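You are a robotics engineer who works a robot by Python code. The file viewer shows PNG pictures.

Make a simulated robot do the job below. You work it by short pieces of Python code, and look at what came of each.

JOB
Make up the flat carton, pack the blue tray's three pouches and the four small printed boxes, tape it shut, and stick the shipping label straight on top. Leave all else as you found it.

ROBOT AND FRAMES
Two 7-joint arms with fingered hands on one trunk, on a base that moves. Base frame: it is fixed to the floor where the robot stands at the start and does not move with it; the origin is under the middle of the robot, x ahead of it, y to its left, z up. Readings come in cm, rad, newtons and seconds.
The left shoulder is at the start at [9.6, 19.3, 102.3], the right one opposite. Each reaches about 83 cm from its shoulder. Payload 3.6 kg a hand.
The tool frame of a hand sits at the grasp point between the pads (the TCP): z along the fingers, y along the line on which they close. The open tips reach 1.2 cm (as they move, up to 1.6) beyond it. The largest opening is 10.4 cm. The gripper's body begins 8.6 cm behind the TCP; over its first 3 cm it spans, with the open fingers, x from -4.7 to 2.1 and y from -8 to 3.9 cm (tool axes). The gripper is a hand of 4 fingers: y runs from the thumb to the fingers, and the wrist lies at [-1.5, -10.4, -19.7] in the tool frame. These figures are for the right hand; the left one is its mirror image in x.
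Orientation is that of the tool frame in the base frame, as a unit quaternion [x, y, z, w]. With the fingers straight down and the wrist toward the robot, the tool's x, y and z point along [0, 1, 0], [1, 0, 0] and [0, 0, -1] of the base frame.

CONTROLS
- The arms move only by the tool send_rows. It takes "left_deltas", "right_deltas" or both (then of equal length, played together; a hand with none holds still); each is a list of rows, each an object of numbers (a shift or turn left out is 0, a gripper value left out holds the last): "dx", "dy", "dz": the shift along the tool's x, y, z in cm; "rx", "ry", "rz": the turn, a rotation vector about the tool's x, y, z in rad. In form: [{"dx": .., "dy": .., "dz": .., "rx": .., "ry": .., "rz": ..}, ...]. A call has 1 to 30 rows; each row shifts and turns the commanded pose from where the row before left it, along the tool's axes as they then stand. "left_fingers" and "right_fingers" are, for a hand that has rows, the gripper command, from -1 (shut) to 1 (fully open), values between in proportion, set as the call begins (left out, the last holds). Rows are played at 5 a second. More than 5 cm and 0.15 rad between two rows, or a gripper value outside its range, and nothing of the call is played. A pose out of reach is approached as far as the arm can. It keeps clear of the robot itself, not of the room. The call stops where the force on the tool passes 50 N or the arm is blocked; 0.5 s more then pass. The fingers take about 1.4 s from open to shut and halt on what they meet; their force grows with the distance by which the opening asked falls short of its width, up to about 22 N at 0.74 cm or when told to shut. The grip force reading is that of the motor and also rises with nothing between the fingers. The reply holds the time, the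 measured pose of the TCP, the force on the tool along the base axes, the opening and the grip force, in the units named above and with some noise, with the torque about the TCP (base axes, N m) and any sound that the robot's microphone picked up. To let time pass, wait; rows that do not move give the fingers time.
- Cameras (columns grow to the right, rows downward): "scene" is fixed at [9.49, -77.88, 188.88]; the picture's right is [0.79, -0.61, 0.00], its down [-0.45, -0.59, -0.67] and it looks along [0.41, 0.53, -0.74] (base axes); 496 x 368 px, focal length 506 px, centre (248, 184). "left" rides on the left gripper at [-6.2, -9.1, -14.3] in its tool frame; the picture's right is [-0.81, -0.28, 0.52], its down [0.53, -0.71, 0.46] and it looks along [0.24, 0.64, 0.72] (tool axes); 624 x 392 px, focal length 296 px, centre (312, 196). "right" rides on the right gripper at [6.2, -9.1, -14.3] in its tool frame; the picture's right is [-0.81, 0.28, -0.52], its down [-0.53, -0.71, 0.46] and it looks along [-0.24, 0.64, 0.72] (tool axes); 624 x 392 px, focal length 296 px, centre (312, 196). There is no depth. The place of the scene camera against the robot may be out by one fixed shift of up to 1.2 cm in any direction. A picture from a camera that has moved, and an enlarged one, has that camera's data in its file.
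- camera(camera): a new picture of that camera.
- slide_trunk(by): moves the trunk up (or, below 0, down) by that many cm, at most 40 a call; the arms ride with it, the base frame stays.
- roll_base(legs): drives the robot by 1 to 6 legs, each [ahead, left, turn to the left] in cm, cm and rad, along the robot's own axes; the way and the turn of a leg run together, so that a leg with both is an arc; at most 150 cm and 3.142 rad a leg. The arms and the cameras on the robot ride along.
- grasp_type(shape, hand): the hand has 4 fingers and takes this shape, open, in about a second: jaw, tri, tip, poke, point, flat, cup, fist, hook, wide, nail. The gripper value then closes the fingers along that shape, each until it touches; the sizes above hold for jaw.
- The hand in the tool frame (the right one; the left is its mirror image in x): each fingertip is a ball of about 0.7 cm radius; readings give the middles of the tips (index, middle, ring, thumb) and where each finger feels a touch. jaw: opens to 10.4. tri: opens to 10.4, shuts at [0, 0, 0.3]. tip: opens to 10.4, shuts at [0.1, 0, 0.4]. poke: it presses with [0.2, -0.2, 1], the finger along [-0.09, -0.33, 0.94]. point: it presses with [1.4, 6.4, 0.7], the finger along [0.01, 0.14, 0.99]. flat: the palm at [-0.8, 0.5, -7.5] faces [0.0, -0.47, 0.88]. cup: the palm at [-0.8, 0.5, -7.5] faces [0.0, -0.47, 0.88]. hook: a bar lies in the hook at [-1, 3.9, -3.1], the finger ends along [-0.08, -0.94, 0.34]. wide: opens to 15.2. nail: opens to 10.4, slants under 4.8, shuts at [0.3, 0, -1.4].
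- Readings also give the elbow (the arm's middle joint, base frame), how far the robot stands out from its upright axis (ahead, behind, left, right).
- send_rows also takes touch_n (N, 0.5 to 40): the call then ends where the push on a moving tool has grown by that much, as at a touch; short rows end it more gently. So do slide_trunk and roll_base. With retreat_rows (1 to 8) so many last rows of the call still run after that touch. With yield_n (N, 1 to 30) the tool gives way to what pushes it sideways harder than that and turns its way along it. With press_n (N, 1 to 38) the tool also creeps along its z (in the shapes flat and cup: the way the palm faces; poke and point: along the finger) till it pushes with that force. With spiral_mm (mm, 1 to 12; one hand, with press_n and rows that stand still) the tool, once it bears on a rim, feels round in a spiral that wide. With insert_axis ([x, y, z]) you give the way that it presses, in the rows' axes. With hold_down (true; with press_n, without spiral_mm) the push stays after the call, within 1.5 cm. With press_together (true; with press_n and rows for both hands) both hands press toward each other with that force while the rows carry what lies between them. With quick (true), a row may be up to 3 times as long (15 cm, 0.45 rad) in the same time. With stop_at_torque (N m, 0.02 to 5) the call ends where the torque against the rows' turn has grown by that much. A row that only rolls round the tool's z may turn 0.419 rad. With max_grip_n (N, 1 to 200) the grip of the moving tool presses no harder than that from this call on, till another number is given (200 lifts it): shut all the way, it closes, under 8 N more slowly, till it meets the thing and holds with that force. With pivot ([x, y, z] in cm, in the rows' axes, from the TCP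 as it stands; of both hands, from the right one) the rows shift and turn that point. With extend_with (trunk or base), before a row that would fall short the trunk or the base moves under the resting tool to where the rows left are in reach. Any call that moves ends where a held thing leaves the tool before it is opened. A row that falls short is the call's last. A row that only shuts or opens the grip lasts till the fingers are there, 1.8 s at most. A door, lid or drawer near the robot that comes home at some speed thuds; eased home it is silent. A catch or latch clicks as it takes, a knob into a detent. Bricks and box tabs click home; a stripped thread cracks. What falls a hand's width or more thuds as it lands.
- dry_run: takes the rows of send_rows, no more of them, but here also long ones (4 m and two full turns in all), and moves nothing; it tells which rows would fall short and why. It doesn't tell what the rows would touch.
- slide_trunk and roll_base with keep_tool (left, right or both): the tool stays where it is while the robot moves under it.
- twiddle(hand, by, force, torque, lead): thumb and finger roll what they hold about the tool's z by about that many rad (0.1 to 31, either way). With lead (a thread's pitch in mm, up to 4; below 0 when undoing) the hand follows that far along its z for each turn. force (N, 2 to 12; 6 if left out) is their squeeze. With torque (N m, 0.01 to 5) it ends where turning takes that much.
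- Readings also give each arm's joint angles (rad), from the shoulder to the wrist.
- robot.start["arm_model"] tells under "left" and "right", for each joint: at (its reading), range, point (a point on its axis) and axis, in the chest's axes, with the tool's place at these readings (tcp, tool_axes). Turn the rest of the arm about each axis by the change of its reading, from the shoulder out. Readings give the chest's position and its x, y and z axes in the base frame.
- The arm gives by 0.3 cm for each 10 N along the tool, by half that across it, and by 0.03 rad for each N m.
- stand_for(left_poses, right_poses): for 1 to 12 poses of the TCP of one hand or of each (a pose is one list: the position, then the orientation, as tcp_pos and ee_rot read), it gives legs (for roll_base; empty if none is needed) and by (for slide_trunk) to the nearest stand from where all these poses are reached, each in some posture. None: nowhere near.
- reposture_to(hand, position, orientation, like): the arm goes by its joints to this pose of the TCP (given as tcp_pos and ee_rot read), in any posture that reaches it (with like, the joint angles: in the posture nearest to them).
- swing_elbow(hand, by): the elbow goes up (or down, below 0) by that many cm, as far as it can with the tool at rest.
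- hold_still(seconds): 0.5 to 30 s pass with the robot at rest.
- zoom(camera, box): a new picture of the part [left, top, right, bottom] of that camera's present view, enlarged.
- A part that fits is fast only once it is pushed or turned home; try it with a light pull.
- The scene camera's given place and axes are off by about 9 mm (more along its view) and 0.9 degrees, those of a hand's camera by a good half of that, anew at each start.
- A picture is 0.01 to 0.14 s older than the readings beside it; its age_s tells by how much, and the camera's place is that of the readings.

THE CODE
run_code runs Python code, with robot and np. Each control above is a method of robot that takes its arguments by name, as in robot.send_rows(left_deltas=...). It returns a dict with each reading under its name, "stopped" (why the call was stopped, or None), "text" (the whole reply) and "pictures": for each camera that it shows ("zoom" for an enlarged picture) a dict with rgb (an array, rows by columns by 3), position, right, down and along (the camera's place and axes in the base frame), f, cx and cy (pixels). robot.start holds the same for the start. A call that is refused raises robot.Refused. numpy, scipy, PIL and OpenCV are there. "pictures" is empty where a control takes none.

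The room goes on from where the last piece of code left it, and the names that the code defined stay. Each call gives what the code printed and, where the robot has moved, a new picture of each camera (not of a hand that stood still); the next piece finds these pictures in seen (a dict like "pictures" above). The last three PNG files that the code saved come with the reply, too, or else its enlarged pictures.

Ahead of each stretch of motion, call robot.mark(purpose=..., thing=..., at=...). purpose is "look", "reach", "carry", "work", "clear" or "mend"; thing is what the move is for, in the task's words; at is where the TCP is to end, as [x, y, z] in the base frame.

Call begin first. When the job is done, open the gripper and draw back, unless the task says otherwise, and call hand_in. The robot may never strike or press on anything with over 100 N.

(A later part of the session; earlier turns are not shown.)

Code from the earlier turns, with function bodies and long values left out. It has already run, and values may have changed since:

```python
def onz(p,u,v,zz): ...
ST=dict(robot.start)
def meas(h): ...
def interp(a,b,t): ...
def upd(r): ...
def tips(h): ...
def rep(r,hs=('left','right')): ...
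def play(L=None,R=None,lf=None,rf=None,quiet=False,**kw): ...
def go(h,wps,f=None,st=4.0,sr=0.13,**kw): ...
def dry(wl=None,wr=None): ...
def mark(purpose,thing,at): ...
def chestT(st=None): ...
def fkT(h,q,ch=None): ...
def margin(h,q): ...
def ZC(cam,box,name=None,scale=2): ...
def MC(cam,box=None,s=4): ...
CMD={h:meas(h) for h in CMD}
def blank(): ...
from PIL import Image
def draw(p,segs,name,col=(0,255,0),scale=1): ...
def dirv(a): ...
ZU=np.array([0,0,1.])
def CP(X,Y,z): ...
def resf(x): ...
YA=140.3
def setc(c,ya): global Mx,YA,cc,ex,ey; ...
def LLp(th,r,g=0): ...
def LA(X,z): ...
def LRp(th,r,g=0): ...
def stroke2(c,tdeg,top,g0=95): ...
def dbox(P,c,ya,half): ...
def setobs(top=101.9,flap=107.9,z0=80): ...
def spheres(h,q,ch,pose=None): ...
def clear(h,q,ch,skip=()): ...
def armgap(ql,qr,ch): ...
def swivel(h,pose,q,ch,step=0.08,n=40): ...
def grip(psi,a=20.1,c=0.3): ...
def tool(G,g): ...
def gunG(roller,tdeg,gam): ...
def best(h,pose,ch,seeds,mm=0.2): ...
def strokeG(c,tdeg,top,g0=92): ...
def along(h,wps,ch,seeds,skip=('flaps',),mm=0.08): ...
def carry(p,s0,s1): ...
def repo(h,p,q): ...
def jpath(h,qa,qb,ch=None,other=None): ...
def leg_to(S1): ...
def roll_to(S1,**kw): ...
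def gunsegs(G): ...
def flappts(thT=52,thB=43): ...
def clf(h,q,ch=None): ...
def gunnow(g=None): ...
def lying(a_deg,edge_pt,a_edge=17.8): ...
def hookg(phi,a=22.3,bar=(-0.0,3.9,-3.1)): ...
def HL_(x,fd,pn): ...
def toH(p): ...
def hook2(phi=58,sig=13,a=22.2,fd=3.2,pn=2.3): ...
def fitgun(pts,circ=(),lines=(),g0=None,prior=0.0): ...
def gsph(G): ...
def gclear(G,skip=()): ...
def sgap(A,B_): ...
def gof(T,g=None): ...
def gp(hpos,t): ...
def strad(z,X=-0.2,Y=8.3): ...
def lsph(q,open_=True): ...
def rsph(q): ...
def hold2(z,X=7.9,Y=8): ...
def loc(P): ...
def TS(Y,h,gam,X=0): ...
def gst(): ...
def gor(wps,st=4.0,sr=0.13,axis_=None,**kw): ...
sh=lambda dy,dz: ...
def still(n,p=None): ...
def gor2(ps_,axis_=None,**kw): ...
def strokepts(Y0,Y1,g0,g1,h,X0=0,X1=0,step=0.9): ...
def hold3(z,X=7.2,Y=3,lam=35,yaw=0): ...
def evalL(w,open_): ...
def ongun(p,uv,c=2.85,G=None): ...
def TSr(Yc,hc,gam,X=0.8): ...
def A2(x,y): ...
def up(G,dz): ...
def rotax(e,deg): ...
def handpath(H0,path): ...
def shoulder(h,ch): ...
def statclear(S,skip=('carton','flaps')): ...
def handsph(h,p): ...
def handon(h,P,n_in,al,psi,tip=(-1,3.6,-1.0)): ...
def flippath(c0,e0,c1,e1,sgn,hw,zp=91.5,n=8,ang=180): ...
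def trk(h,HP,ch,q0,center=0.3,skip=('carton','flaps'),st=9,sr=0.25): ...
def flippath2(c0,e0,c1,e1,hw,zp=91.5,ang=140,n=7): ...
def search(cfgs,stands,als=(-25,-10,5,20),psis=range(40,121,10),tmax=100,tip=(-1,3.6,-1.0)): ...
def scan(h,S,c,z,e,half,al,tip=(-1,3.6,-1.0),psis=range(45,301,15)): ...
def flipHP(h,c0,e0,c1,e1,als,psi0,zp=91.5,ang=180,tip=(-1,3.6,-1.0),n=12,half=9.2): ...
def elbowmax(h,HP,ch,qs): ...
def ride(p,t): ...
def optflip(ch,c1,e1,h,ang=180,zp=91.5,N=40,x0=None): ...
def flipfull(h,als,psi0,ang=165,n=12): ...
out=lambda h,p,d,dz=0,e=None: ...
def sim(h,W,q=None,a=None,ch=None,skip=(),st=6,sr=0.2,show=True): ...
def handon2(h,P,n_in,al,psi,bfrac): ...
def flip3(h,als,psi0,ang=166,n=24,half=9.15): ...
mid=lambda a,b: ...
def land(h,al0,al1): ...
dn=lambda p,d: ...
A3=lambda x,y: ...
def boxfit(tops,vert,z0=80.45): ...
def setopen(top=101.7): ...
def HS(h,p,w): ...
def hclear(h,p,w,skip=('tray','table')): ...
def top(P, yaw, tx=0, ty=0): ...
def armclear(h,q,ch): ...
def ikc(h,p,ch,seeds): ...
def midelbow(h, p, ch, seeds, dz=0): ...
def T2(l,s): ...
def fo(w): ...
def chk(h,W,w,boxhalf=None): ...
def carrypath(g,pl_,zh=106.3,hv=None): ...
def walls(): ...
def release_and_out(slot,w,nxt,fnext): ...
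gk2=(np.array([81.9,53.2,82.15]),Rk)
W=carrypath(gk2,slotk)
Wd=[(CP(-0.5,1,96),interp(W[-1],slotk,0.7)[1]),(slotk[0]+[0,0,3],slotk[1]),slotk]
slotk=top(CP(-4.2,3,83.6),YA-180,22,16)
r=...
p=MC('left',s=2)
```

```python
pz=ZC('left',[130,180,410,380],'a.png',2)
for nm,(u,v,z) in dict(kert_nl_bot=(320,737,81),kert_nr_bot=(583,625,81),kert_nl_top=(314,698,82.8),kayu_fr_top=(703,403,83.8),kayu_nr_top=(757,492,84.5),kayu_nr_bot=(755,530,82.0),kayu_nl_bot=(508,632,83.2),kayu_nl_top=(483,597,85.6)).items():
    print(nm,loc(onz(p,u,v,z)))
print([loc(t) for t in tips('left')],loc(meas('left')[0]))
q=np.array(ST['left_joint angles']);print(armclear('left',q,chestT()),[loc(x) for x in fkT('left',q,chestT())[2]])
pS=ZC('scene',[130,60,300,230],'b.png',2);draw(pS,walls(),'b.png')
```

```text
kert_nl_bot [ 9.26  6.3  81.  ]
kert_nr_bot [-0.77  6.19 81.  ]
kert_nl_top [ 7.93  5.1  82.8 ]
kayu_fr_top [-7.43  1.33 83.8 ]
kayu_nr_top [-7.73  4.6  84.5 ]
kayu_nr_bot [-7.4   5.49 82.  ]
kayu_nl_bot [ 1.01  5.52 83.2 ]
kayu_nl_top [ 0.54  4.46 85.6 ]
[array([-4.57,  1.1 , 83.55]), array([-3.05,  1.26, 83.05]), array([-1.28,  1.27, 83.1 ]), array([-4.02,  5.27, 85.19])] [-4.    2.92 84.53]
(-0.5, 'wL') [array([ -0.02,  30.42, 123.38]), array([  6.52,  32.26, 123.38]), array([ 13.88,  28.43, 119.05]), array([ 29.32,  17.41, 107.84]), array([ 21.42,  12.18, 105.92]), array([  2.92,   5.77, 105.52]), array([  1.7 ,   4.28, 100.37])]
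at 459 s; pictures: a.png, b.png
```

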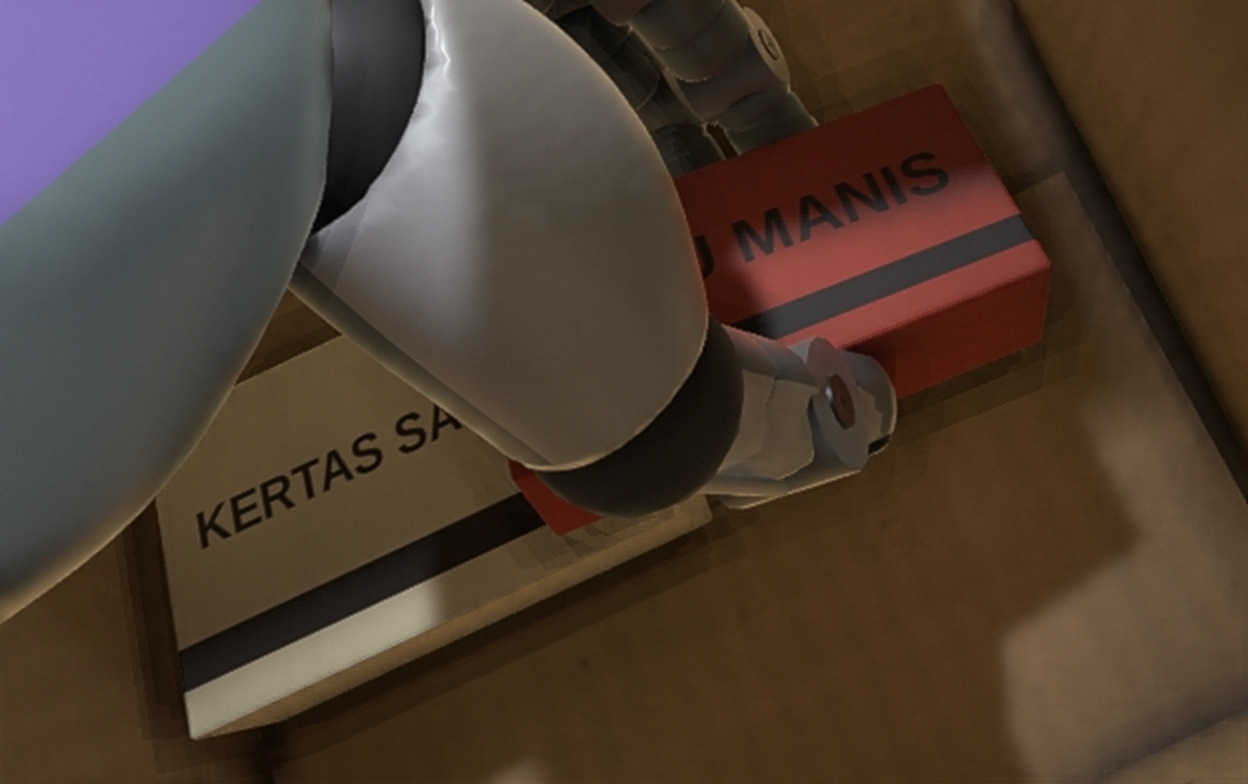

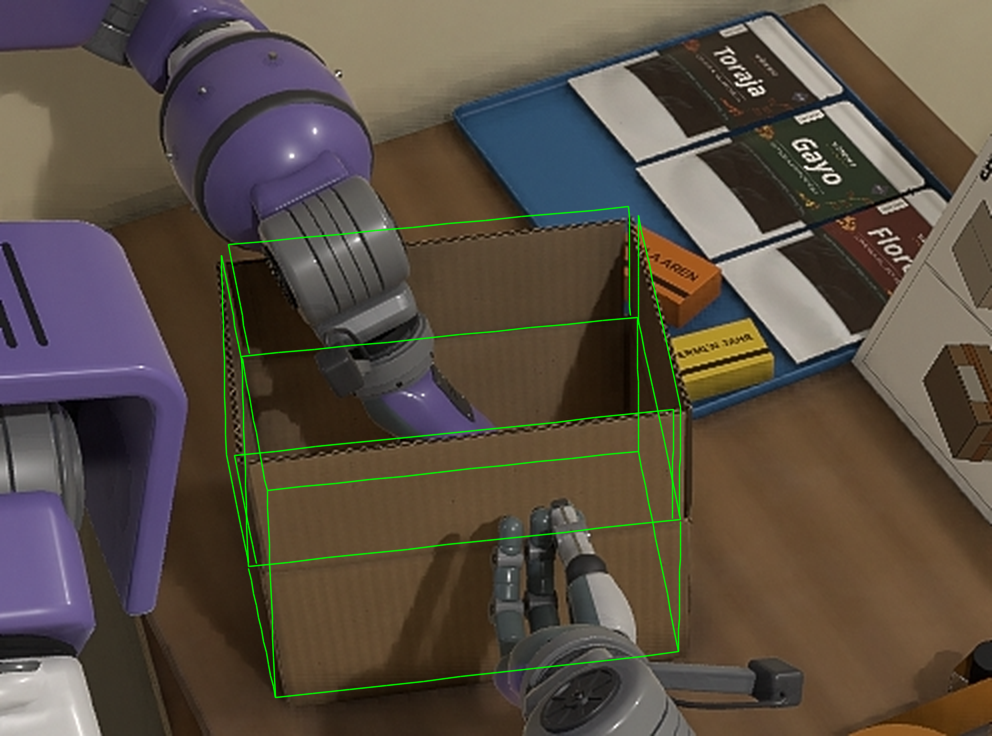

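```python
ch=chestT();q=np.array(ST['left_joint angles'])
def sw(p,q,h='left',ch=None,n=8):
    ch=ch or chestT()
    x=ikc(h,p,ch,[q])
    if x is None: print('none');return
    L=sorted([(round(fkT(h,k,ch)[2][3][2],0),round(fkT(h,k,ch)[2][3][1],0),round(margin(h,k),2),armclear(h,k,ch)) for k in swivel(h,p,x[3],ch,step=0.15,n=n)])
    for l in L: print('   ',l)
sw(meas('left'),q)
for s in [top(CP(-4.2,-4.6,83.6),YA-180,18,16),top(CP(-4.2,-4.6,83.6),YA-180,18,10)]:
    print(hclear('left',s,3.6),hclear('left',s,5.2));sw(s,q)
```

```text
    (np.float64(92.0), np.float64(32.0), 0.16, (-4.4, 'wN'))
    (np.float64(92.0), np.float64(36.0), 0.19, (-4.7, 'wN'))
    (np.float64(93.0), np.float64(39.0), 0.25, (-5.1, 'wN'))
    (np.float64(95.0), np.float64(42.0), 0.3, (-5.6, 'wN'))
    (np.float64(97.0), np.float64(45.0), 0.3, (-5.1, 'wL'))
    (np.float64(99.0), np.float64(47.0), 0.3, (-4.0, 'wL'))
    (np.float64(101.0), np.float64(48.0), 0.3, (-2.9, 'wL'))
    (np.float64(104.0), np.float64(49.0), 0.3, (-1.9, 'wL'))
    (np.float64(106.0), np.float64(49.0), 0.3, (-1.0, 'wL'))
    (np.float64(109.0), np.float64(49.0), 0.3, (-0.2, 'wL'))
    (np.float64(111.0), np.float64(49.0), 0.3, (0.5, 'wL'))
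    (np.float64(114.0), np.float64(48.0), 0.3, (1.0, 'wL'))
    (np.float64(117.0), np.float64(47.0), 0.3, (1.6, 'wL'))
    (np.float64(120.0), np.float64(45.0), 0.3, (2.2, 'wL'))
    (np.float64(123.0), np.float64(43.0), 0.24, (2.3, 'wL'))
    (np.float64(125.0), np.float64(40.0), 0.13, (2.3, 'wL'))
    (np.float64(128.0), np.float64(38.0), 0.04, (2.3, 'wL'))
(0.3, 'wR', 18) (0.3, 'wR', 18)
    (np.float64(93.0), np.float64(28.0), 0.27, (-6.3, 'wN'))
    (np.float64(93.0), np.float64(31.0), 0.3, (-6.3, 'wN'))
    (np.float64(93.0), np.float64(35.0), 0.35, (-5.8, 'wN'))
    (np.float64(95.0), np.float64(38.0), 0.41, (-6.4, 'wL'))
    (np.float64(96.0), np.float64(41.0), 0.48, (-5.5, 'wL'))
    (np.float64(99.0), np.float64(43.0), 0.54, (-5.2, 'wL'))
    (np.float64(101.0), np.float64(45.0), 0.54, (-4.2, 'wL'))
    (np.float64(103.0), np.float64(46.0), 0.54, (-3.2, 'wL'))
    (np.float64(106.0), np.float64(46.0), 0.54, (-2.2, 'wL'))
    (np.float64(109.0), np.float64(46.0), 0.54, (-1.3, 'wL'))
    (np.float64(111.0), np.float64(46.0), 0.54, (-0.5, 'wL'))
    (np.float64(114.0), np.float64(45.0), 0.54, (0.2, 'wL'))
    (np.float64(117.0), np.float64(44.0), 0.54, (0.8, 'wL'))
    (np.float64(120.0), np.float64(43.0), 0.43, (1.4, 'wL'))
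    (np.float64(122.0), np.float64(41.0), 0.28, (2.0, 'wL'))
    (np.float64(125.0), np.float64(38.0), 0.16, (2.0, 'wL'))
    (np.float64(127.0), np.float64(36.0), 0.07, (2.0, 'wL'))
(-1.3, 'wR', 18) (-1.3, 'wR', 18)
    (np.float64(93.0), np.float64(28.0), 0.25, (-6.1, 'wN'))
    (np.float64(93.0), np.float64(31.0), 0.27, (-5.7, 'wN'))
    (np.float64(94.0), np.float64(34.0), 0.3, (-5.2, 'wN'))
    (np.float64(95.0), np.float64(38.0), 0.34, (-5.2, 'wL'))
    (np.float64(97.0), np.float64(40.0), 0.41, (-5.8, 'wL'))
    (np.float64(99.0), np.float64(42.0), 0.48, (-4.5, 'wL'))
    (np.float64(102.0), np.float64(43.0), 0.54, (-3.9, 'wL'))
    (np.float64(104.0), np.float64(44.0), 0.54, (-3.0, 'wL'))
    (np.float64(107.0), np.float64(45.0), 0.54, (-2.1, 'wL'))
    (np.float64(109.0), np.float64(45.0), 0.54, (-1.1, 'wL'))
    (np.float64(112.0), np.float64(44.0), 0.54, (-0.1, 'wL'))
    (np.float64(115.0), np.float64(43.0), 0.54, (0.9, 'wL'))
    (np.float64(118.0), np.float64(42.0), 0.51, (2.0, 'wL'))
    (np.float64(121.0), np.float64(40.0), 0.36, (2.9, 'wL'))
    (np.float64(125.0), np.float64(37.0), 0.22, (3.7, 'wL'))
    (np.float64(127.0), np.float64(35.0), 0.1, (4.0, 'wL'))
at 459 s; pictures: none, as the robot has not moved
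```

```python
CMD['left']=(meas('left')[0],slotk[1])
mark('mend','Kayu Manis box',CP(-4.0,-4.6,83.6))
r=upd(robot.swing_elbow(hand='left',by=11));rep(r,['left'])
slotk=top(CP(-4.0,-4.8,83.5),YA-180,18,16)
r=go('left',[(CP(-4.0,1.5,85.6),CMD['left'][1]),(CP(-4.0,-3.5,85.6),slotk[1]),(CP(-4.0,-4.8,85.0),slotk[1])],st=3,touch_n=5)
p=MC('left',s=2);draw(p,walls(),'a.png')
pS=ZC('scene',[130,60,300,230],'b.png',2);draw(pS,walls(),'b.png')
```

```text
t 460.0 stopped: None
  left p [52.93 13.03 84.55] err [-0.1   0.09  0.02] 0.2deg F [-0.9  -0.05 -0.6 ] M [ 0.01  0.01 -0.02] gap 2.96 grip 9.6 
      q [ 1.85  0.57 -2.15  2.22  0.75 -0.91  1.82] elbow [ 57.44  45.13 119.14]
  > left_touch: [[-0.5, 1.65, 0.42], [1.08, 1.6, 0.46], [2.83, 1.51, 0.0], [0.0, -2.04, 0.32]]
  > stops so far: 1
t 463.7 stopped: None
  left p [60.07 10.01 84.73] err [-0.21 -0.28 -0.27] 0.2deg F [0.87 0.25 0.7 ] M [-0.02 -0.03  0.  ] gap 2.96 grip 9.6 
      q [ 1.88  0.5  -2.11  2.    0.86 -0.81  1.69] elbow [ 58.63  43.31 119.93]
  > left_touch: [[-0.47, 1.68, 0.42], [1.06, 1.6, 0.38], [2.68, 1.48, -0.04], [-0.05, -2.13, 0.29]]
  > left joints allow a turn about the tool's z of: [0.698, -2.269]
  > stops so far: 1
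at 464 s; pictures: scene, left, a.png, b.png
```

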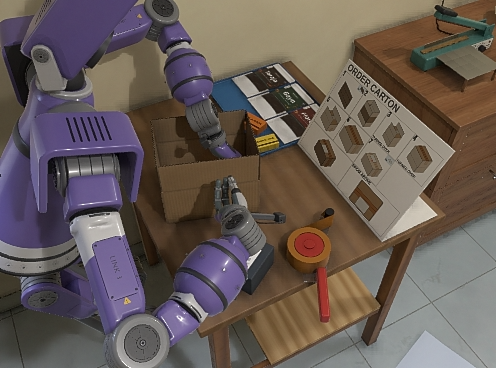

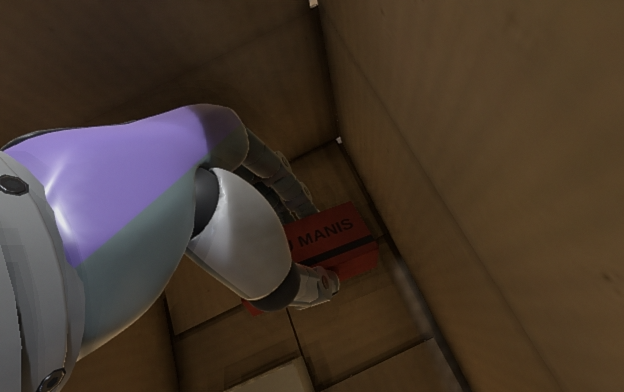

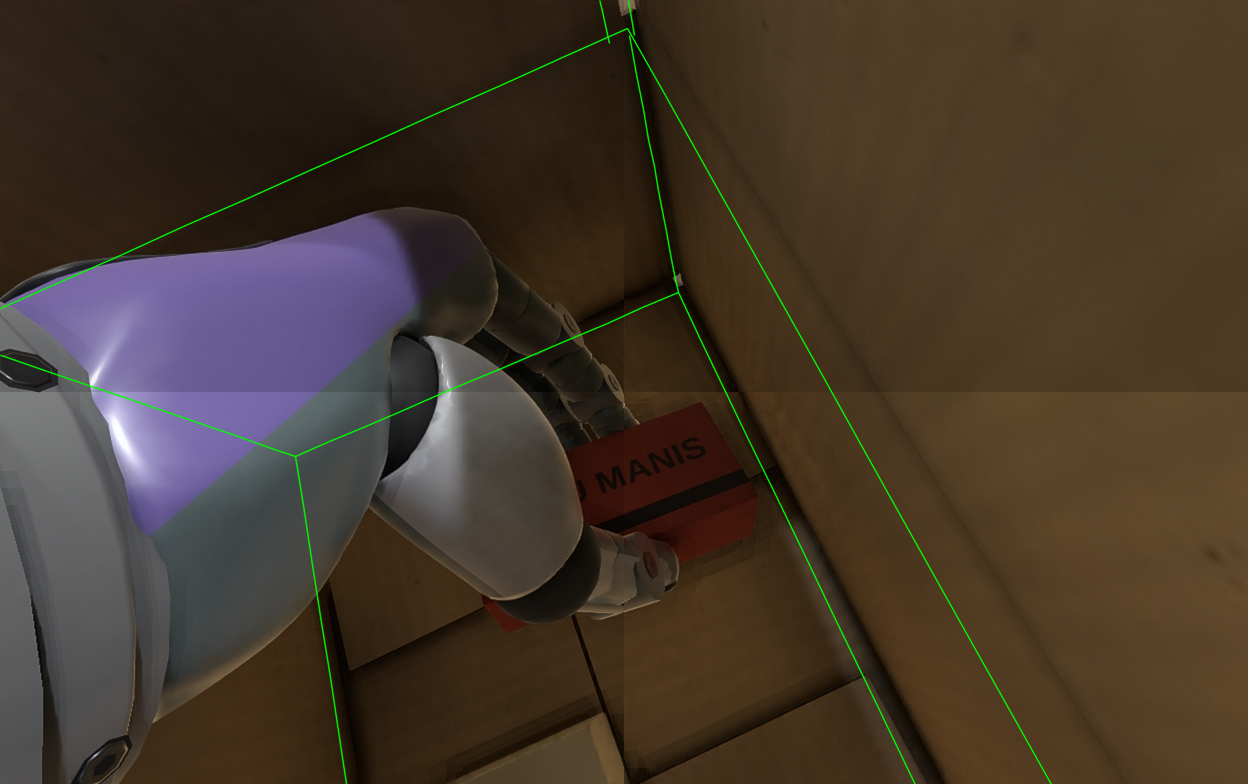

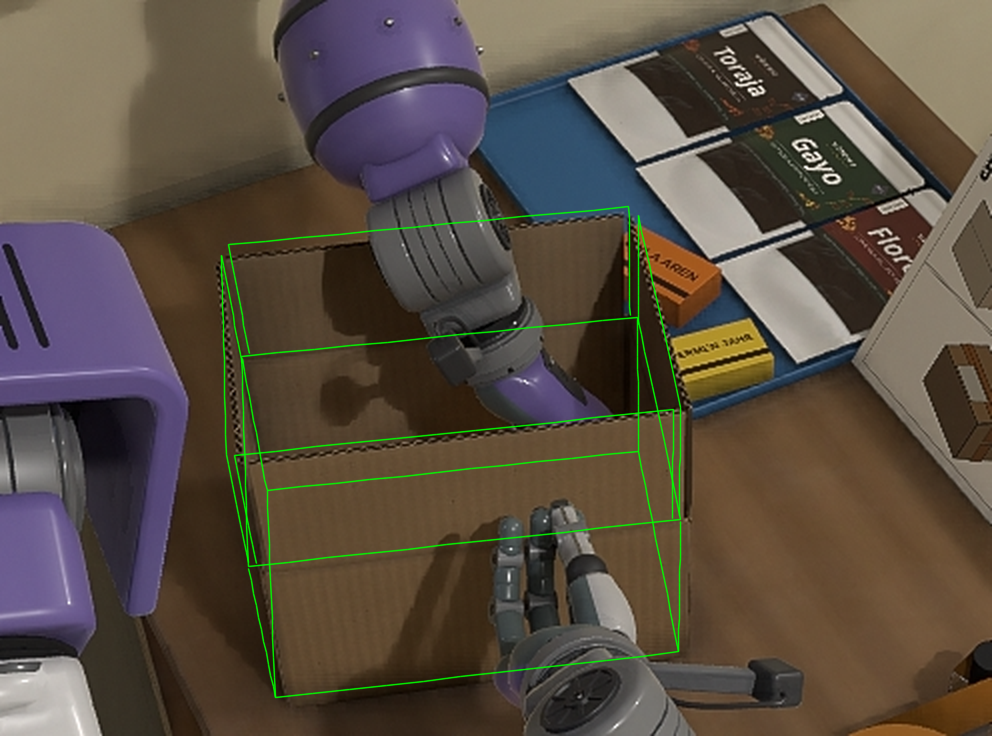

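```python
mark('carry','Kayu Manis box',CP(-4.0,-4.8,83.2))
slotk=top(CP(-4.0,-4.8,83.1),YA-180,18,16)
r=go('left',[slotk],st=1.0,touch_n=2.0)
print(loc(onz(p,678,280,80.3)),loc(onz(p,627,8,92.4)))
```

```text
t 465.0 stopped: None
  left p [60.09 10.32 83.1 ] err [-0.19  0.02  0.  ] 0.4deg F [-0.2   0.57  0.9 ] M [-0.06  0.01  0.01] gap 3.01 grip 9.8 
      q [ 1.83  0.49 -2.12  1.97  0.81 -0.8   1.69] elbow [ 58.28  43.38 118.55]
  > left_touch: [[-0.53, 1.61, 0.35], [1.06, 1.56, 0.41], [2.7, 1.49, 0.05], [0.0, -2.15, 0.29]]
  > left joints allow a turn about the tool's z of: [0.698, -2.269]
  > stops so far: 1
[ -9.25 -13.17  80.3 ] [ -9.29 -13.5   92.4 ]
at 465 s; pictures: scene, left
```

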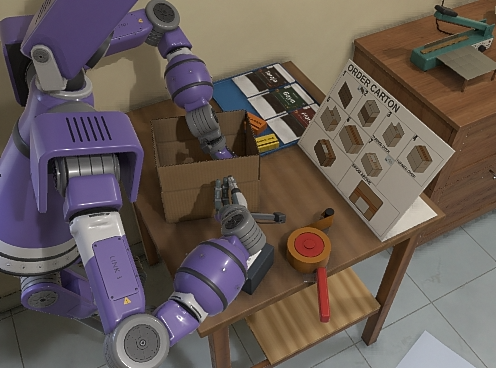

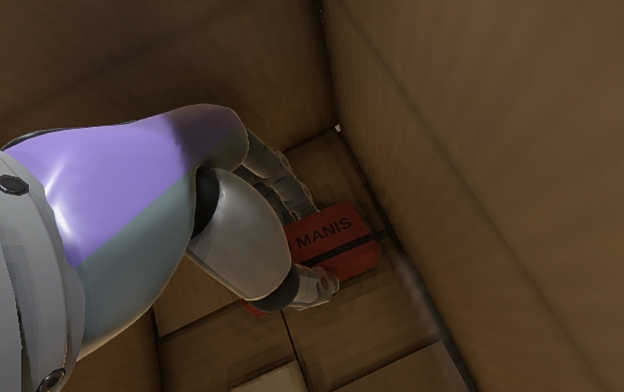

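```python
p_in=release_and_out(slotk,3.6,None,None)
rep(ST if 'text' in ST else r,['left'])
setc(CP(-0.4,-0.45,0),YA);setopen()
draw(p_in,walls(),'b.png',scale=2)
gg=top((81.3,33.6,82.15),22,0,0)
hv=(CP(1.6,-1.0,105.0),top((0,0,0),YA-180,12,8)[1])
W=[hv,(np.array([68.5,19,106.0]),interp(hv,gg,0.3)[1]),(np.array([78,28,103]),interp(hv,gg,0.8)[1]),(gg[0]+[0,0,6],gg[1])]
chk('left',W+[gg],6.2);d=dry(W+[gg])
```

```text
t 468.2 stopped: None
  left p [57.3  17.59 96.67] err [-0.18  0.1  -0.33] 0.4deg F [0.07 0.21 0.6 ] M [-0.03  0.   -0.01] gap 5.31 grip 0.1 
      q [ 2.22  0.78 -2.12  2.4   1.05 -0.96  1.59] elbow [ 54.1   51.25 129.19]
  > left joints allow a turn about the tool's z of: [0.524, -2.443]
  > stops so far: 1
   [ 59.  16. 105.] m 0.11 arm (4.1, 'wall') hand (2.7, 'wL', 7) load 99.0 [54.0, 51.0, 125.0]
   [ 68.  19. 106.] m 0.21 arm (4.9, 'wall') hand (2.1, 'wL', 6) load 99.0 [55.0, 51.0, 125.0]
   [ 78  28 103] m 0.45 arm (3.9, 'wall') hand (2.9, 'wL', 9) load 99.0 [54.0, 52.0, 124.0]
   [81. 34. 88.] m 0.61 arm (3.6, 'wall') hand (3.3, 'wL', 18) load 99.0 [52.0, 52.0, 115.0]
   [81. 34. 82.] m 0.83 arm (5.0, 'wall') hand (3.3, 'wF', 18) load 99.0 [53.0, 51.0, 113.0]
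every row is in reach
left fingertips at the last pose, as now bent (base frame): [[88.9, 19.6, 81.7], [88.5, 21.3, 81.7], [88.2, 23.0, 82.1], [82.1, 18.9, 81.8]]
at 468 s; pictures: scene, left, b.png
```

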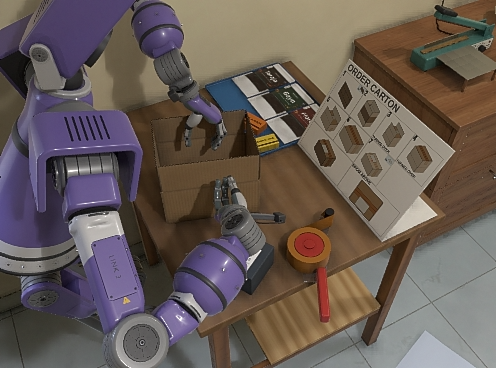

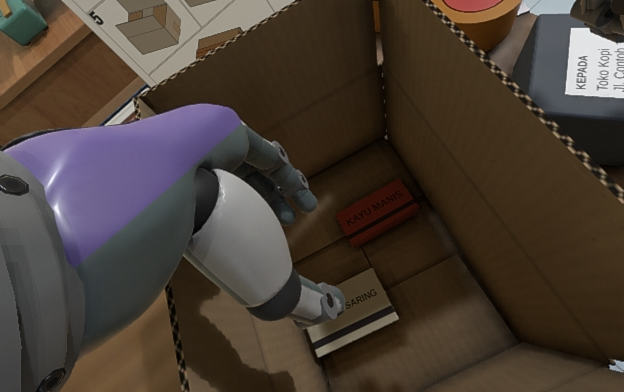

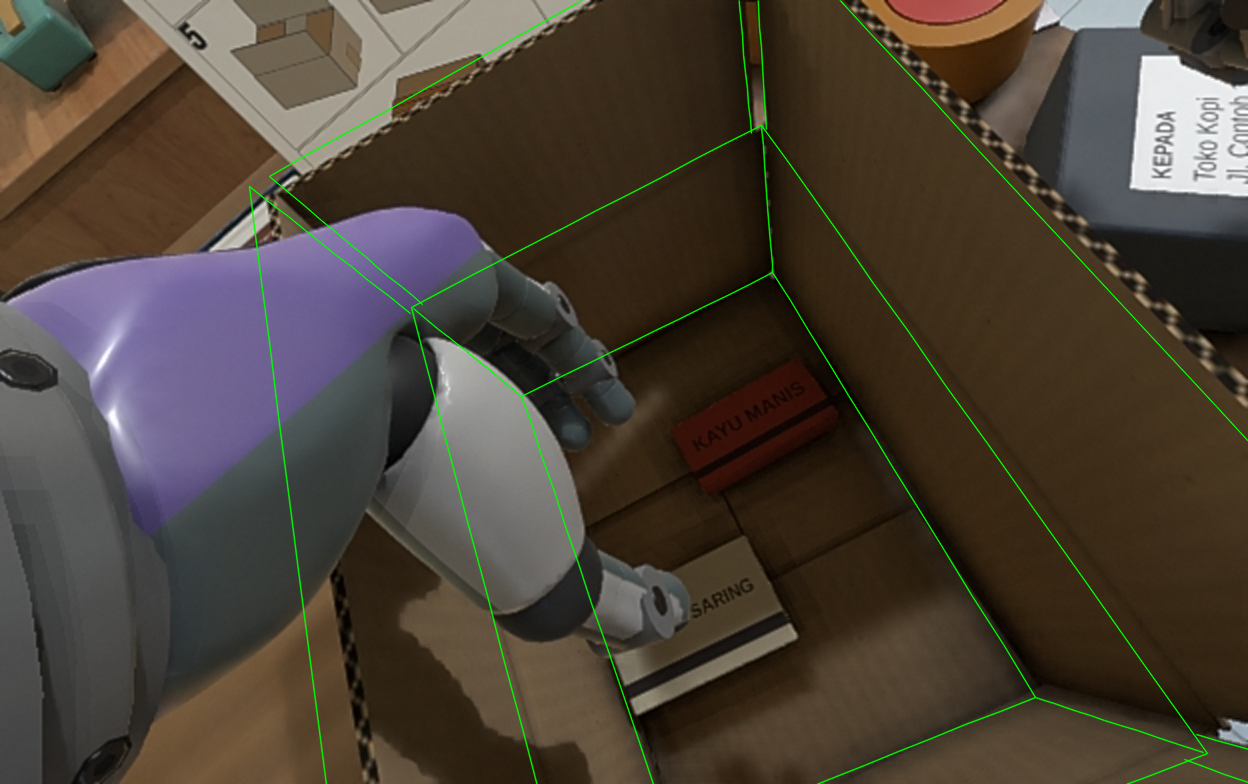

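```python
p2=dict(p_in);p2['f']*=2;p2['cx']*=2;p2['cy']*=2
for nm,(u,v,z) in dict(kayu_fl=(673,428,83.3),kayu_fr=(803,360,83.3),kayu_nr=(836,412,83.3),kayu_nl=(702,482,83.3),kert_fr=(746,536,83.1),kert_nr=(797,636,83.1),kert_nl=(636,714,83.1),cFR=(772,275,80.5),cNR=(1036,690,80.5),topR1=(868,5,101.7),topR2=(1245,392,101.7),topF1=(580,8,101.35),topF2=(300,186,101.35),topL=(336,575,101.7),topL2=(372,780,101.7),hNR=(1228,738,92.4),hFR=(758,122,92.4)).items():
    print(nm,loc(onz(p2,u,v,z)))
mark('reach','Gula Aren box',gg[0])
r=go('left',W,f=fo(6.2),st=4,sr=0.12)
p=MC('left',s=2);Image.fromarray(p['rgb']).save('a.png')
pS=ZC('scene',[130,60,300,230],'b.png',2);draw(pS,walls(),'b.png')
```

```text
kayu_fl [ 0.6  -4.99 83.3 ]
kayu_fr [-7.22 -5.33 83.3 ]
kayu_nr [-7.3  -2.01 83.3 ]
kayu_nl [ 0.39 -1.62 83.3 ]
kert_fr [-0.47  1.72 83.1 ]
kert_nr [-0.62  6.71 83.1 ]
kert_nl [ 7.8   7.09 83.1 ]
cFR [ -8.83 -12.36  80.5 ]
cNR [-9.12 12.49 80.5 ]
topR1 [ -9.48  -6.47 101.7 ]
topR2 [ -9.57   5.56 101.7 ]
topF1 [ -3.2  -12.5  101.35]
topF2 [  7.47 -11.55 101.35]
topL [  8.09   1.44 101.7 ]
topL2 [  8.     5.72 101.7 ]
hNR [-9.74 12.68 92.4 ]
hFR [ -9.03 -13.07  92.4 ]
t 471.7 stopped: None
  left p [81.11 33.54 88.22] err [-0.19 -0.06  0.07] 0.2deg F [0.08 0.12 0.1 ] M [-0.01  0.03 -0.01] gap 6.17 grip 0.0 
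      q [ 1.99  0.74 -2.13  1.67  0.79 -1.04  1.78] elbow [ 55.14  50.23 122.83]
  > left joints allow a turn about the tool's z of: [0.873, -1.745]
  > stops so far: 1
at 472 s; pictures: scene, left, a.png, b.png
```

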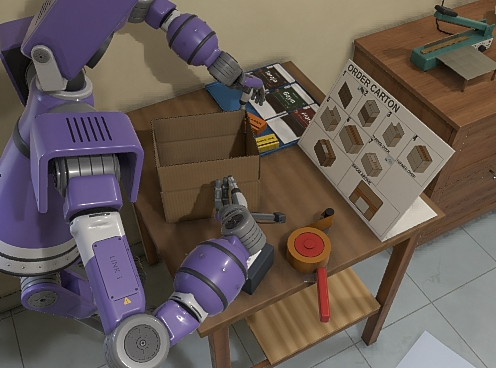

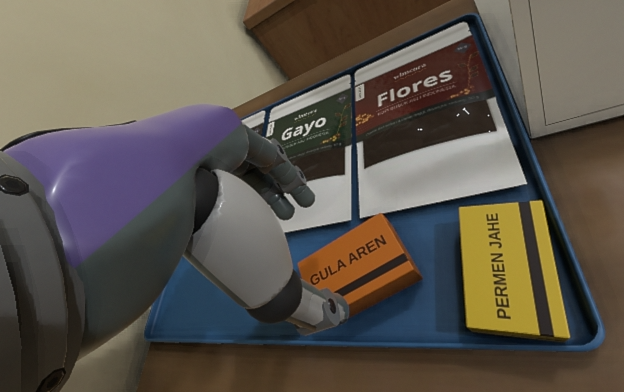

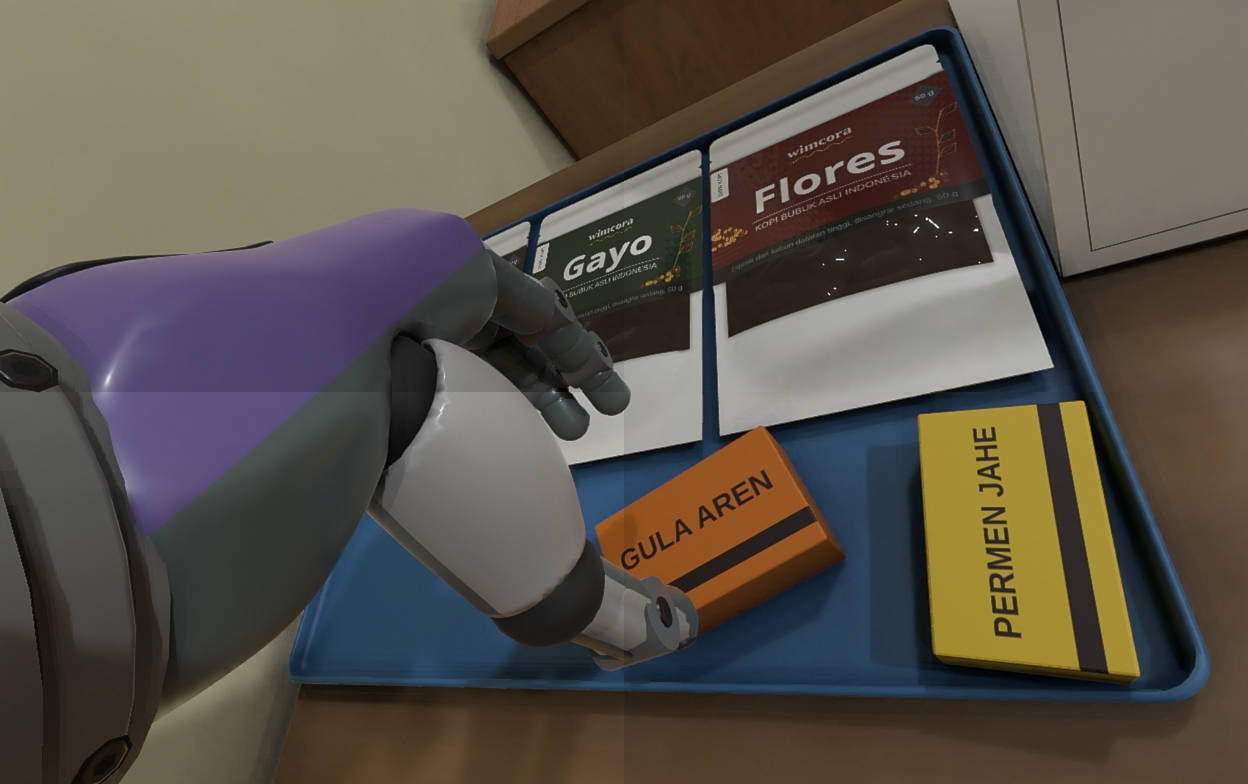

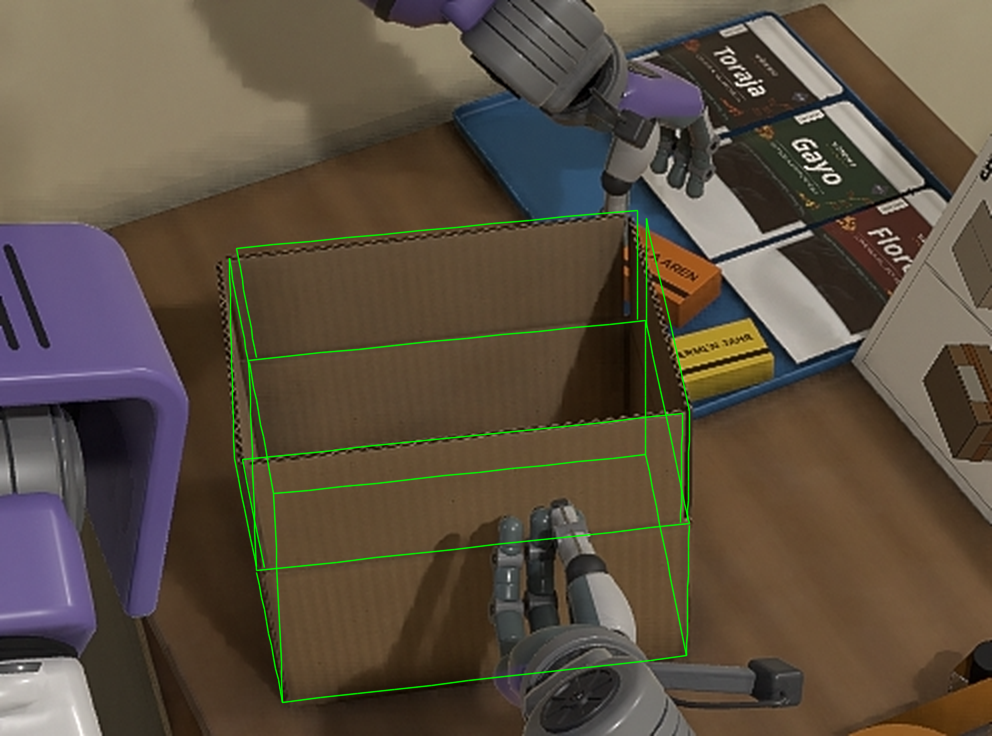

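```python
pG=p
A=[onz(p,*x,82.9) for x in [(595,527),(765,427),(828,536)]];print(np.round(A,2),(A[0]+A[2])/2,np.degrees(np.arctan2(*(A[0]-A[1])[[1,0]])),np.linalg.norm(A[0]-A[1]),np.linalg.norm(A[2]-A[1]))
A2=[onz(p,*x,82.7) for x in [(918,415),(1084,401),(1139,678),(933,655)]];print(np.round(A2,2),np.mean(A2,0))
print([onz(p,*x,80.95).round(2) for x in [(720,436),(1053,368),(935,44),(710,140),(702,441),(700,150)]])
print([onz(p,*x,81.8).round(2) for x in [(1085,296),(1140,450),(1200,630),(400,684),(900,692)]])
print(tips('left'))
```

```text
[[82.25 38.08 82.9 ]
 [85.19 30.56 82.9 ]
 [80.79 28.76 82.9 ]] [81.52 33.42 82.9 ] 111.37387799126924 8.075093705511115 4.757750184625396
[[84.56 25.37 82.7 ]
 [83.98 20.97 82.7 ]
 [76.59 21.97 82.7 ]
 [77.18 26.37 82.7 ]] [80.58 23.67 82.7 ]
[array([86.24, 33.21, 80.95]), array([86.19, 21.14, 80.95]), array([105.26,  20.97,  80.95]), array([105.93,  33.1 ,  80.95]), array([86.18, 34.06, 80.95]), array([105.44,  33.77,  80.95])]
[array([88.12, 19.74, 81.8 ]), array([82.58, 20.01, 81.8 ]), array([77.75, 20.34, 81.8 ]), array([76.46, 49.31, 81.8 ]), array([76.31, 27.54, 81.8 ])]
[[84.83 34.41 87.77]
 [84.19 36.03 87.82]
 [83.69 37.64 88.17]
 [77.54 32.11 87.91]]
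at 472 s; pictures: none, as the robot has not moved
```

```python
gg=top(np.array([81.5,33.4,82.0])+0.4*dirv(111.4),21.4,3,14)
slotg=top(CP(-4.4,4.0,83.2),YA-180,20,17)
W=carrypath(gg,slotg)
Wd=[(CP(-0.5,1.5,96),interp(W[-1],slotg,0.7)[1]),(slotg[0]+[0,0,3],slotg[1]),slotg]
chk('left',[(gg[0]+[0,0,3],gg[1]),gg]+W+Wd,5.0,(4.4,2.4,1.7))
d=dry([(gg[0]+[0,0,3],gg[1]),gg]);blank()
```

```text
[81. 34. 85.] m 0.86 arm (2.1, 'wall') hand (5.0, 'wF', 18) load 12.2 [50.0, 54.0, 114.0]
   [81. 34. 82.] m 0.96 arm (2.9, 'wall') hand (6.7, 'wL', 18) load 12.2 [50.0, 53.0, 112.0]
   [81. 34. 86.] m 0.86 arm (1.7, 'wall') hand (6.8, 'wL', 18) load 12.2 [50.0, 55.0, 115.0]
   [ 80.  27. 102.] m 0.72 arm (1.5, 'wall') hand (6.5, 'wL', 18) load 5.2 [53.0, 53.0, 123.0]
   [ 68.  17. 107.] m 0.42 arm (3.2, 'wall') hand (2.5, 'wF', 3) load 1.8 [55.0, 51.0, 126.0]
   [ 59.  16. 105.] m 0.17 arm (5.5, 'wall') hand (3.0, 'wL', 6) load 1.9 [55.0, 51.0, 125.0]
   [56. 15. 96.] m 0.13 arm (5.0, 'wall') hand (2.8, 'wL', 14) load 3.7 [54.0, 51.0, 120.0]
   [52. 12. 86.] m 0.15 arm (2.3, 'wL') hand (1.2, 'wR', 18) load -0.1 [55.0, 48.0, 115.0]
   [52. 12. 83.] m 0.29 arm (-0.2, 'wL') hand (0.4, 'wN', 17) load -0.1 [55.0, 47.0, 114.0]
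every row is in reach
left fingertips at the last pose, as now bent (base frame): [[89.4, 19.8, 81.5], [89.1, 21.4, 81.1], [88.8, 23.1, 81.1], [81.8, 18.8, 81.9]]
at 472 s; pictures: scene, x.png
```

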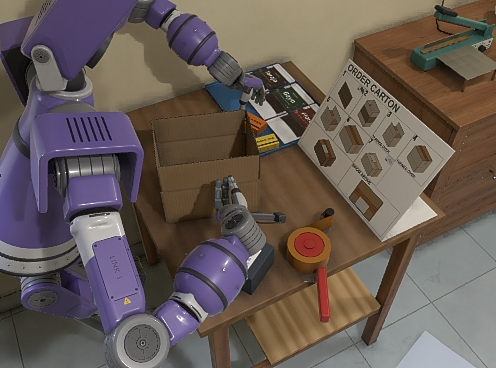

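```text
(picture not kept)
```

```python
gg=top(np.array([81.5,33.4,82.15])+0.3*dirv(111.4),21.4,0,12)
r=go('left',[(gg[0]+[0,0,2.6],gg[1])],st=3,quiet=True)
r=go('left',[gg],st=1.3,touch_n=3)
print(tips('left'))
if not r['stopped']:
    r=play(L=[gg],lf=-1,max_grip_n=10)
p=MC('left',s=2);Image.fromarray(p['rgb']).save('a.png')
```

```text
t 474.1 stopped: None
  left p [81.13 33.5  82.26] err [-0.26 -0.18  0.11] 0.2deg F [-0.72 -0.53  0.4 ] M [0.02 0.   0.03] gap 6.17 grip 0.1 
      q [ 1.78  0.81 -2.07  1.6   0.55 -0.79  1.96] elbow [ 53.42  51.94 118.07]
  > left joints allow a turn about the tool's z of: [1.92, -1.92]
  > stops so far: 1
[[84.89 34.27 81.94]
 [84.27 35.86 81.63]
 [83.77 37.51 81.62]
 [77.56 32.04 81.96]]
t 475.6 stopped: None
  left p [81.15 33.53 82.3 ] err [-0.24 -0.15  0.15] 0.4deg F [-0.33  0.76 -0.2 ] M [ 0.01 -0.04  0.02] gap 4.52 grip 9.6 
      q [ 1.78  0.82 -2.07  1.6   0.55 -0.79  1.96] elbow [ 53.42  51.94 118.07]
  > left_mean force: [-0.11, 0.08, 0.13]
  > left_touch: [[-0.61, 2.37, 0.42], [1.11, 2.29, 0.43], [2.73, 2.27, 0.0], [0.02, -2.6, 0.27]]
  > right_mean force: [0.18, 0.04, 0.05]
  > left joints allow a turn about the tool's z of: [1.92, -1.92]
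  > stops so far: 1
at 476 s; pictures: scene, left, a.png
```

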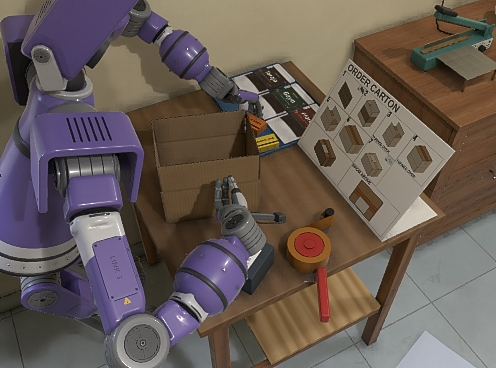

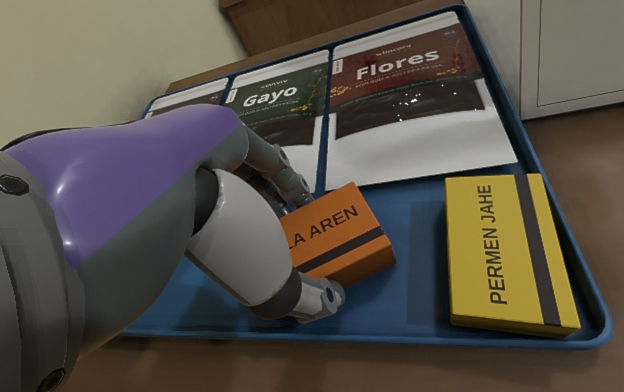

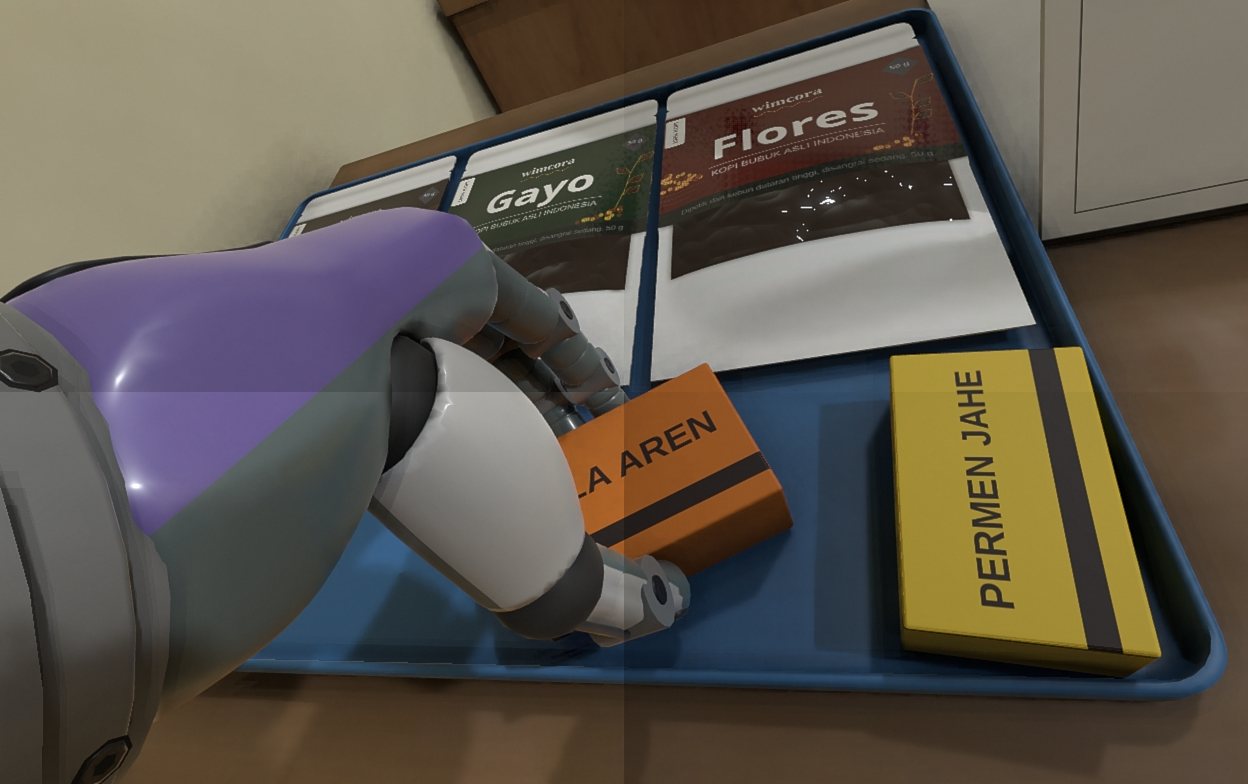

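```python
m=meas('left')
A=[onz(p,*x,82.9) for x in [(708,364),(782,490)]];print(A,[m[1].T@(a-m[0]) for a in A])
e=dirv(111.4);gbox=[m[1].T@(a-m[0]) for a in [A[0],A[1],A[1]+8*e,A[0]+8*e]];gbox+= [g+m[1].T@(-2.5*ZU) for g in gbox]
def boxsegs(P): return [(P[i],P[(i+1)%4]) for i in range(4)]+[(P[4+i],P[4+(i+1)%4]) for i in range(4)]+[(P[i],P[i+4]) for i in range(4)]
slotg=top(CP(-4.4,3.8,83.0),YA-180,21,16)
print(np.array([loc(slotg[0]+slotg[1]@g) for g in gbox]))
W=carrypath(gg,slotg)
Wd=[(CP(-1.0,1.8,95),interp(W[-1],slotg,0.75)[1])]
mark('carry','Gula Aren box',slotg[0])
r=go('left',W+Wd,st=4.0,sr=0.12)
p=MC('left',s=2);m=meas('left');draw(p,walls()+boxsegs([m[0]+m[1]@g for g in gbox])+boxsegs([slotg[0]+slotg[1]@g for g in gbox]),'a.png')
```

```text
[array([84.88, 30.5 , 82.9 ]), array([80.39, 28.59, 82.9 ])] [array([-4.22,  2.36,  0.25]), array([-4.36, -2.52,  0.3 ])]
[[-8.53  1.27 83.01]
 [-8.67  5.83 84.75]
 [-0.69  6.04 84.2 ]
 [-0.55  1.48 82.46]
 [-8.71  2.15 80.68]
 [-8.86  6.71 82.42]
 [-0.88  6.92 81.86]
 [-0.74  2.36 80.13]]
t 479.4 stopped: None
  left p [55.17 14.55 95.16] err [-0.23 -0.29  0.16] 0.3deg F [ 0.2   0.03 -1.5 ] M [0.   0.03 0.  ] gap 4.33 grip 10.6 
      q [ 2.11  0.69 -2.04  2.37  1.07 -1.    1.66] elbow [ 55.89  48.55 126.57]
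  > left_touch: [[-0.65, 2.38, 0.43], [0.99, 2.24, 0.36], [2.7, 2.33, 0.03], [-0.1, -2.62, 0.33]]
  > left joints allow a turn about the tool's z of: [0.698, -2.443]
  > stops so far: 1
at 479 s; pictures: scene, left, a.png
```

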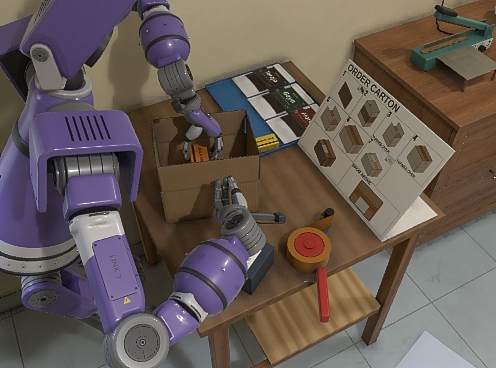

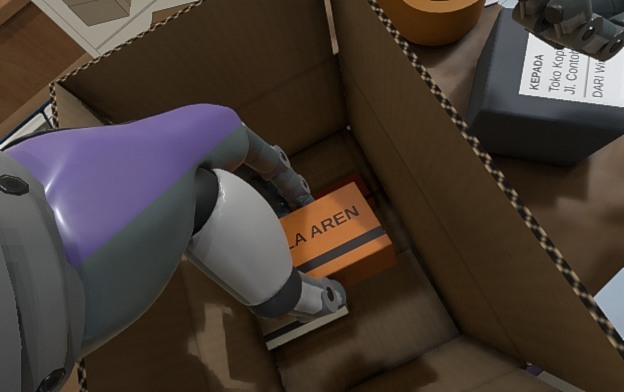

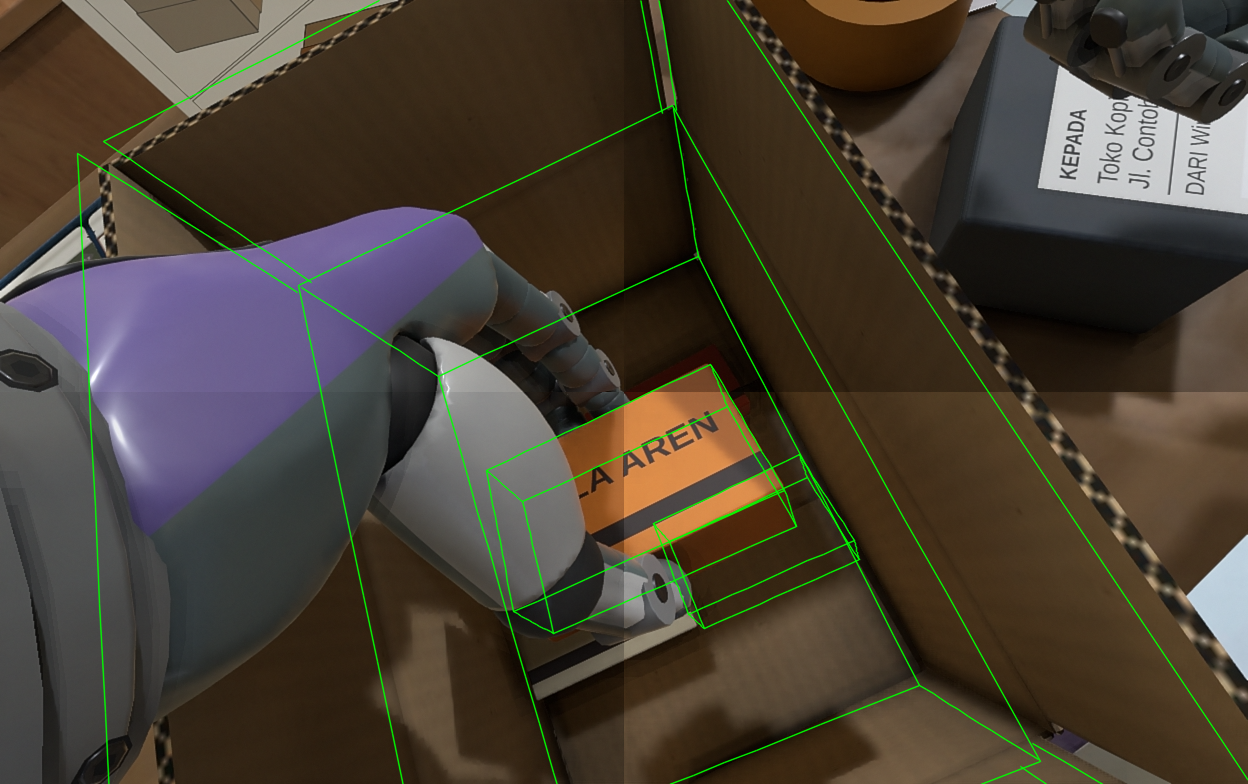

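```python
print(loc(onz(p,693,613,83.1)),loc(onz(p,697,625,82.2)),loc(onz(p,919,662,80.8)),loc(onz(p,697,254,80.5)))
slotg=top(CP(-4.5,3.7,83.3),YA-180+1.5,21,16)
r=go('left',[(CP(-3.6,3.4,89.5),slotg[1]),(CP(-4.4,3.7,86.3),slotg[1])],st=3.5,quiet=True)
if not r['stopped']: r=go('left',[slotg],st=1.0,touch_n=2.5)
p=MC('left',s=2);m=meas('left');print(loc(m[0]));draw(p,walls()+boxsegs([m[0]+m[1]@g for g in gbox]),'a.png')
```

```text
[-0.8  6.1 83.1] [-0.67  6.67 82.2 ] [-9.4  11.79 80.8 ] [ -8.99 -12.65  80.5 ]
t 482.0 stopped: None
  left p [52.16 12.15 83.4 ] err [-0.24 -0.06  0.1 ] 0.4deg F [-1.58  0.34  0.7 ] M [ 0.   -0.08  0.01] gap 4.38 grip 9.9 
      q [ 1.78  0.55 -2.13  2.21  0.68 -0.96  1.87] elbow [ 57.44  45.13 117.4 ]
  > left_touch: [[-0.61, 2.41, 0.39], [0.93, 2.27, 0.37], [2.75, 2.34, -0.07], [-0.04, -2.78, 0.36]]
  > left joints allow a turn about the tool's z of: [6.283, -1.745]
  > stops so far: 1
[-4.64  3.91 83.4 ]
at 482 s; pictures: scene, left, a.png
```

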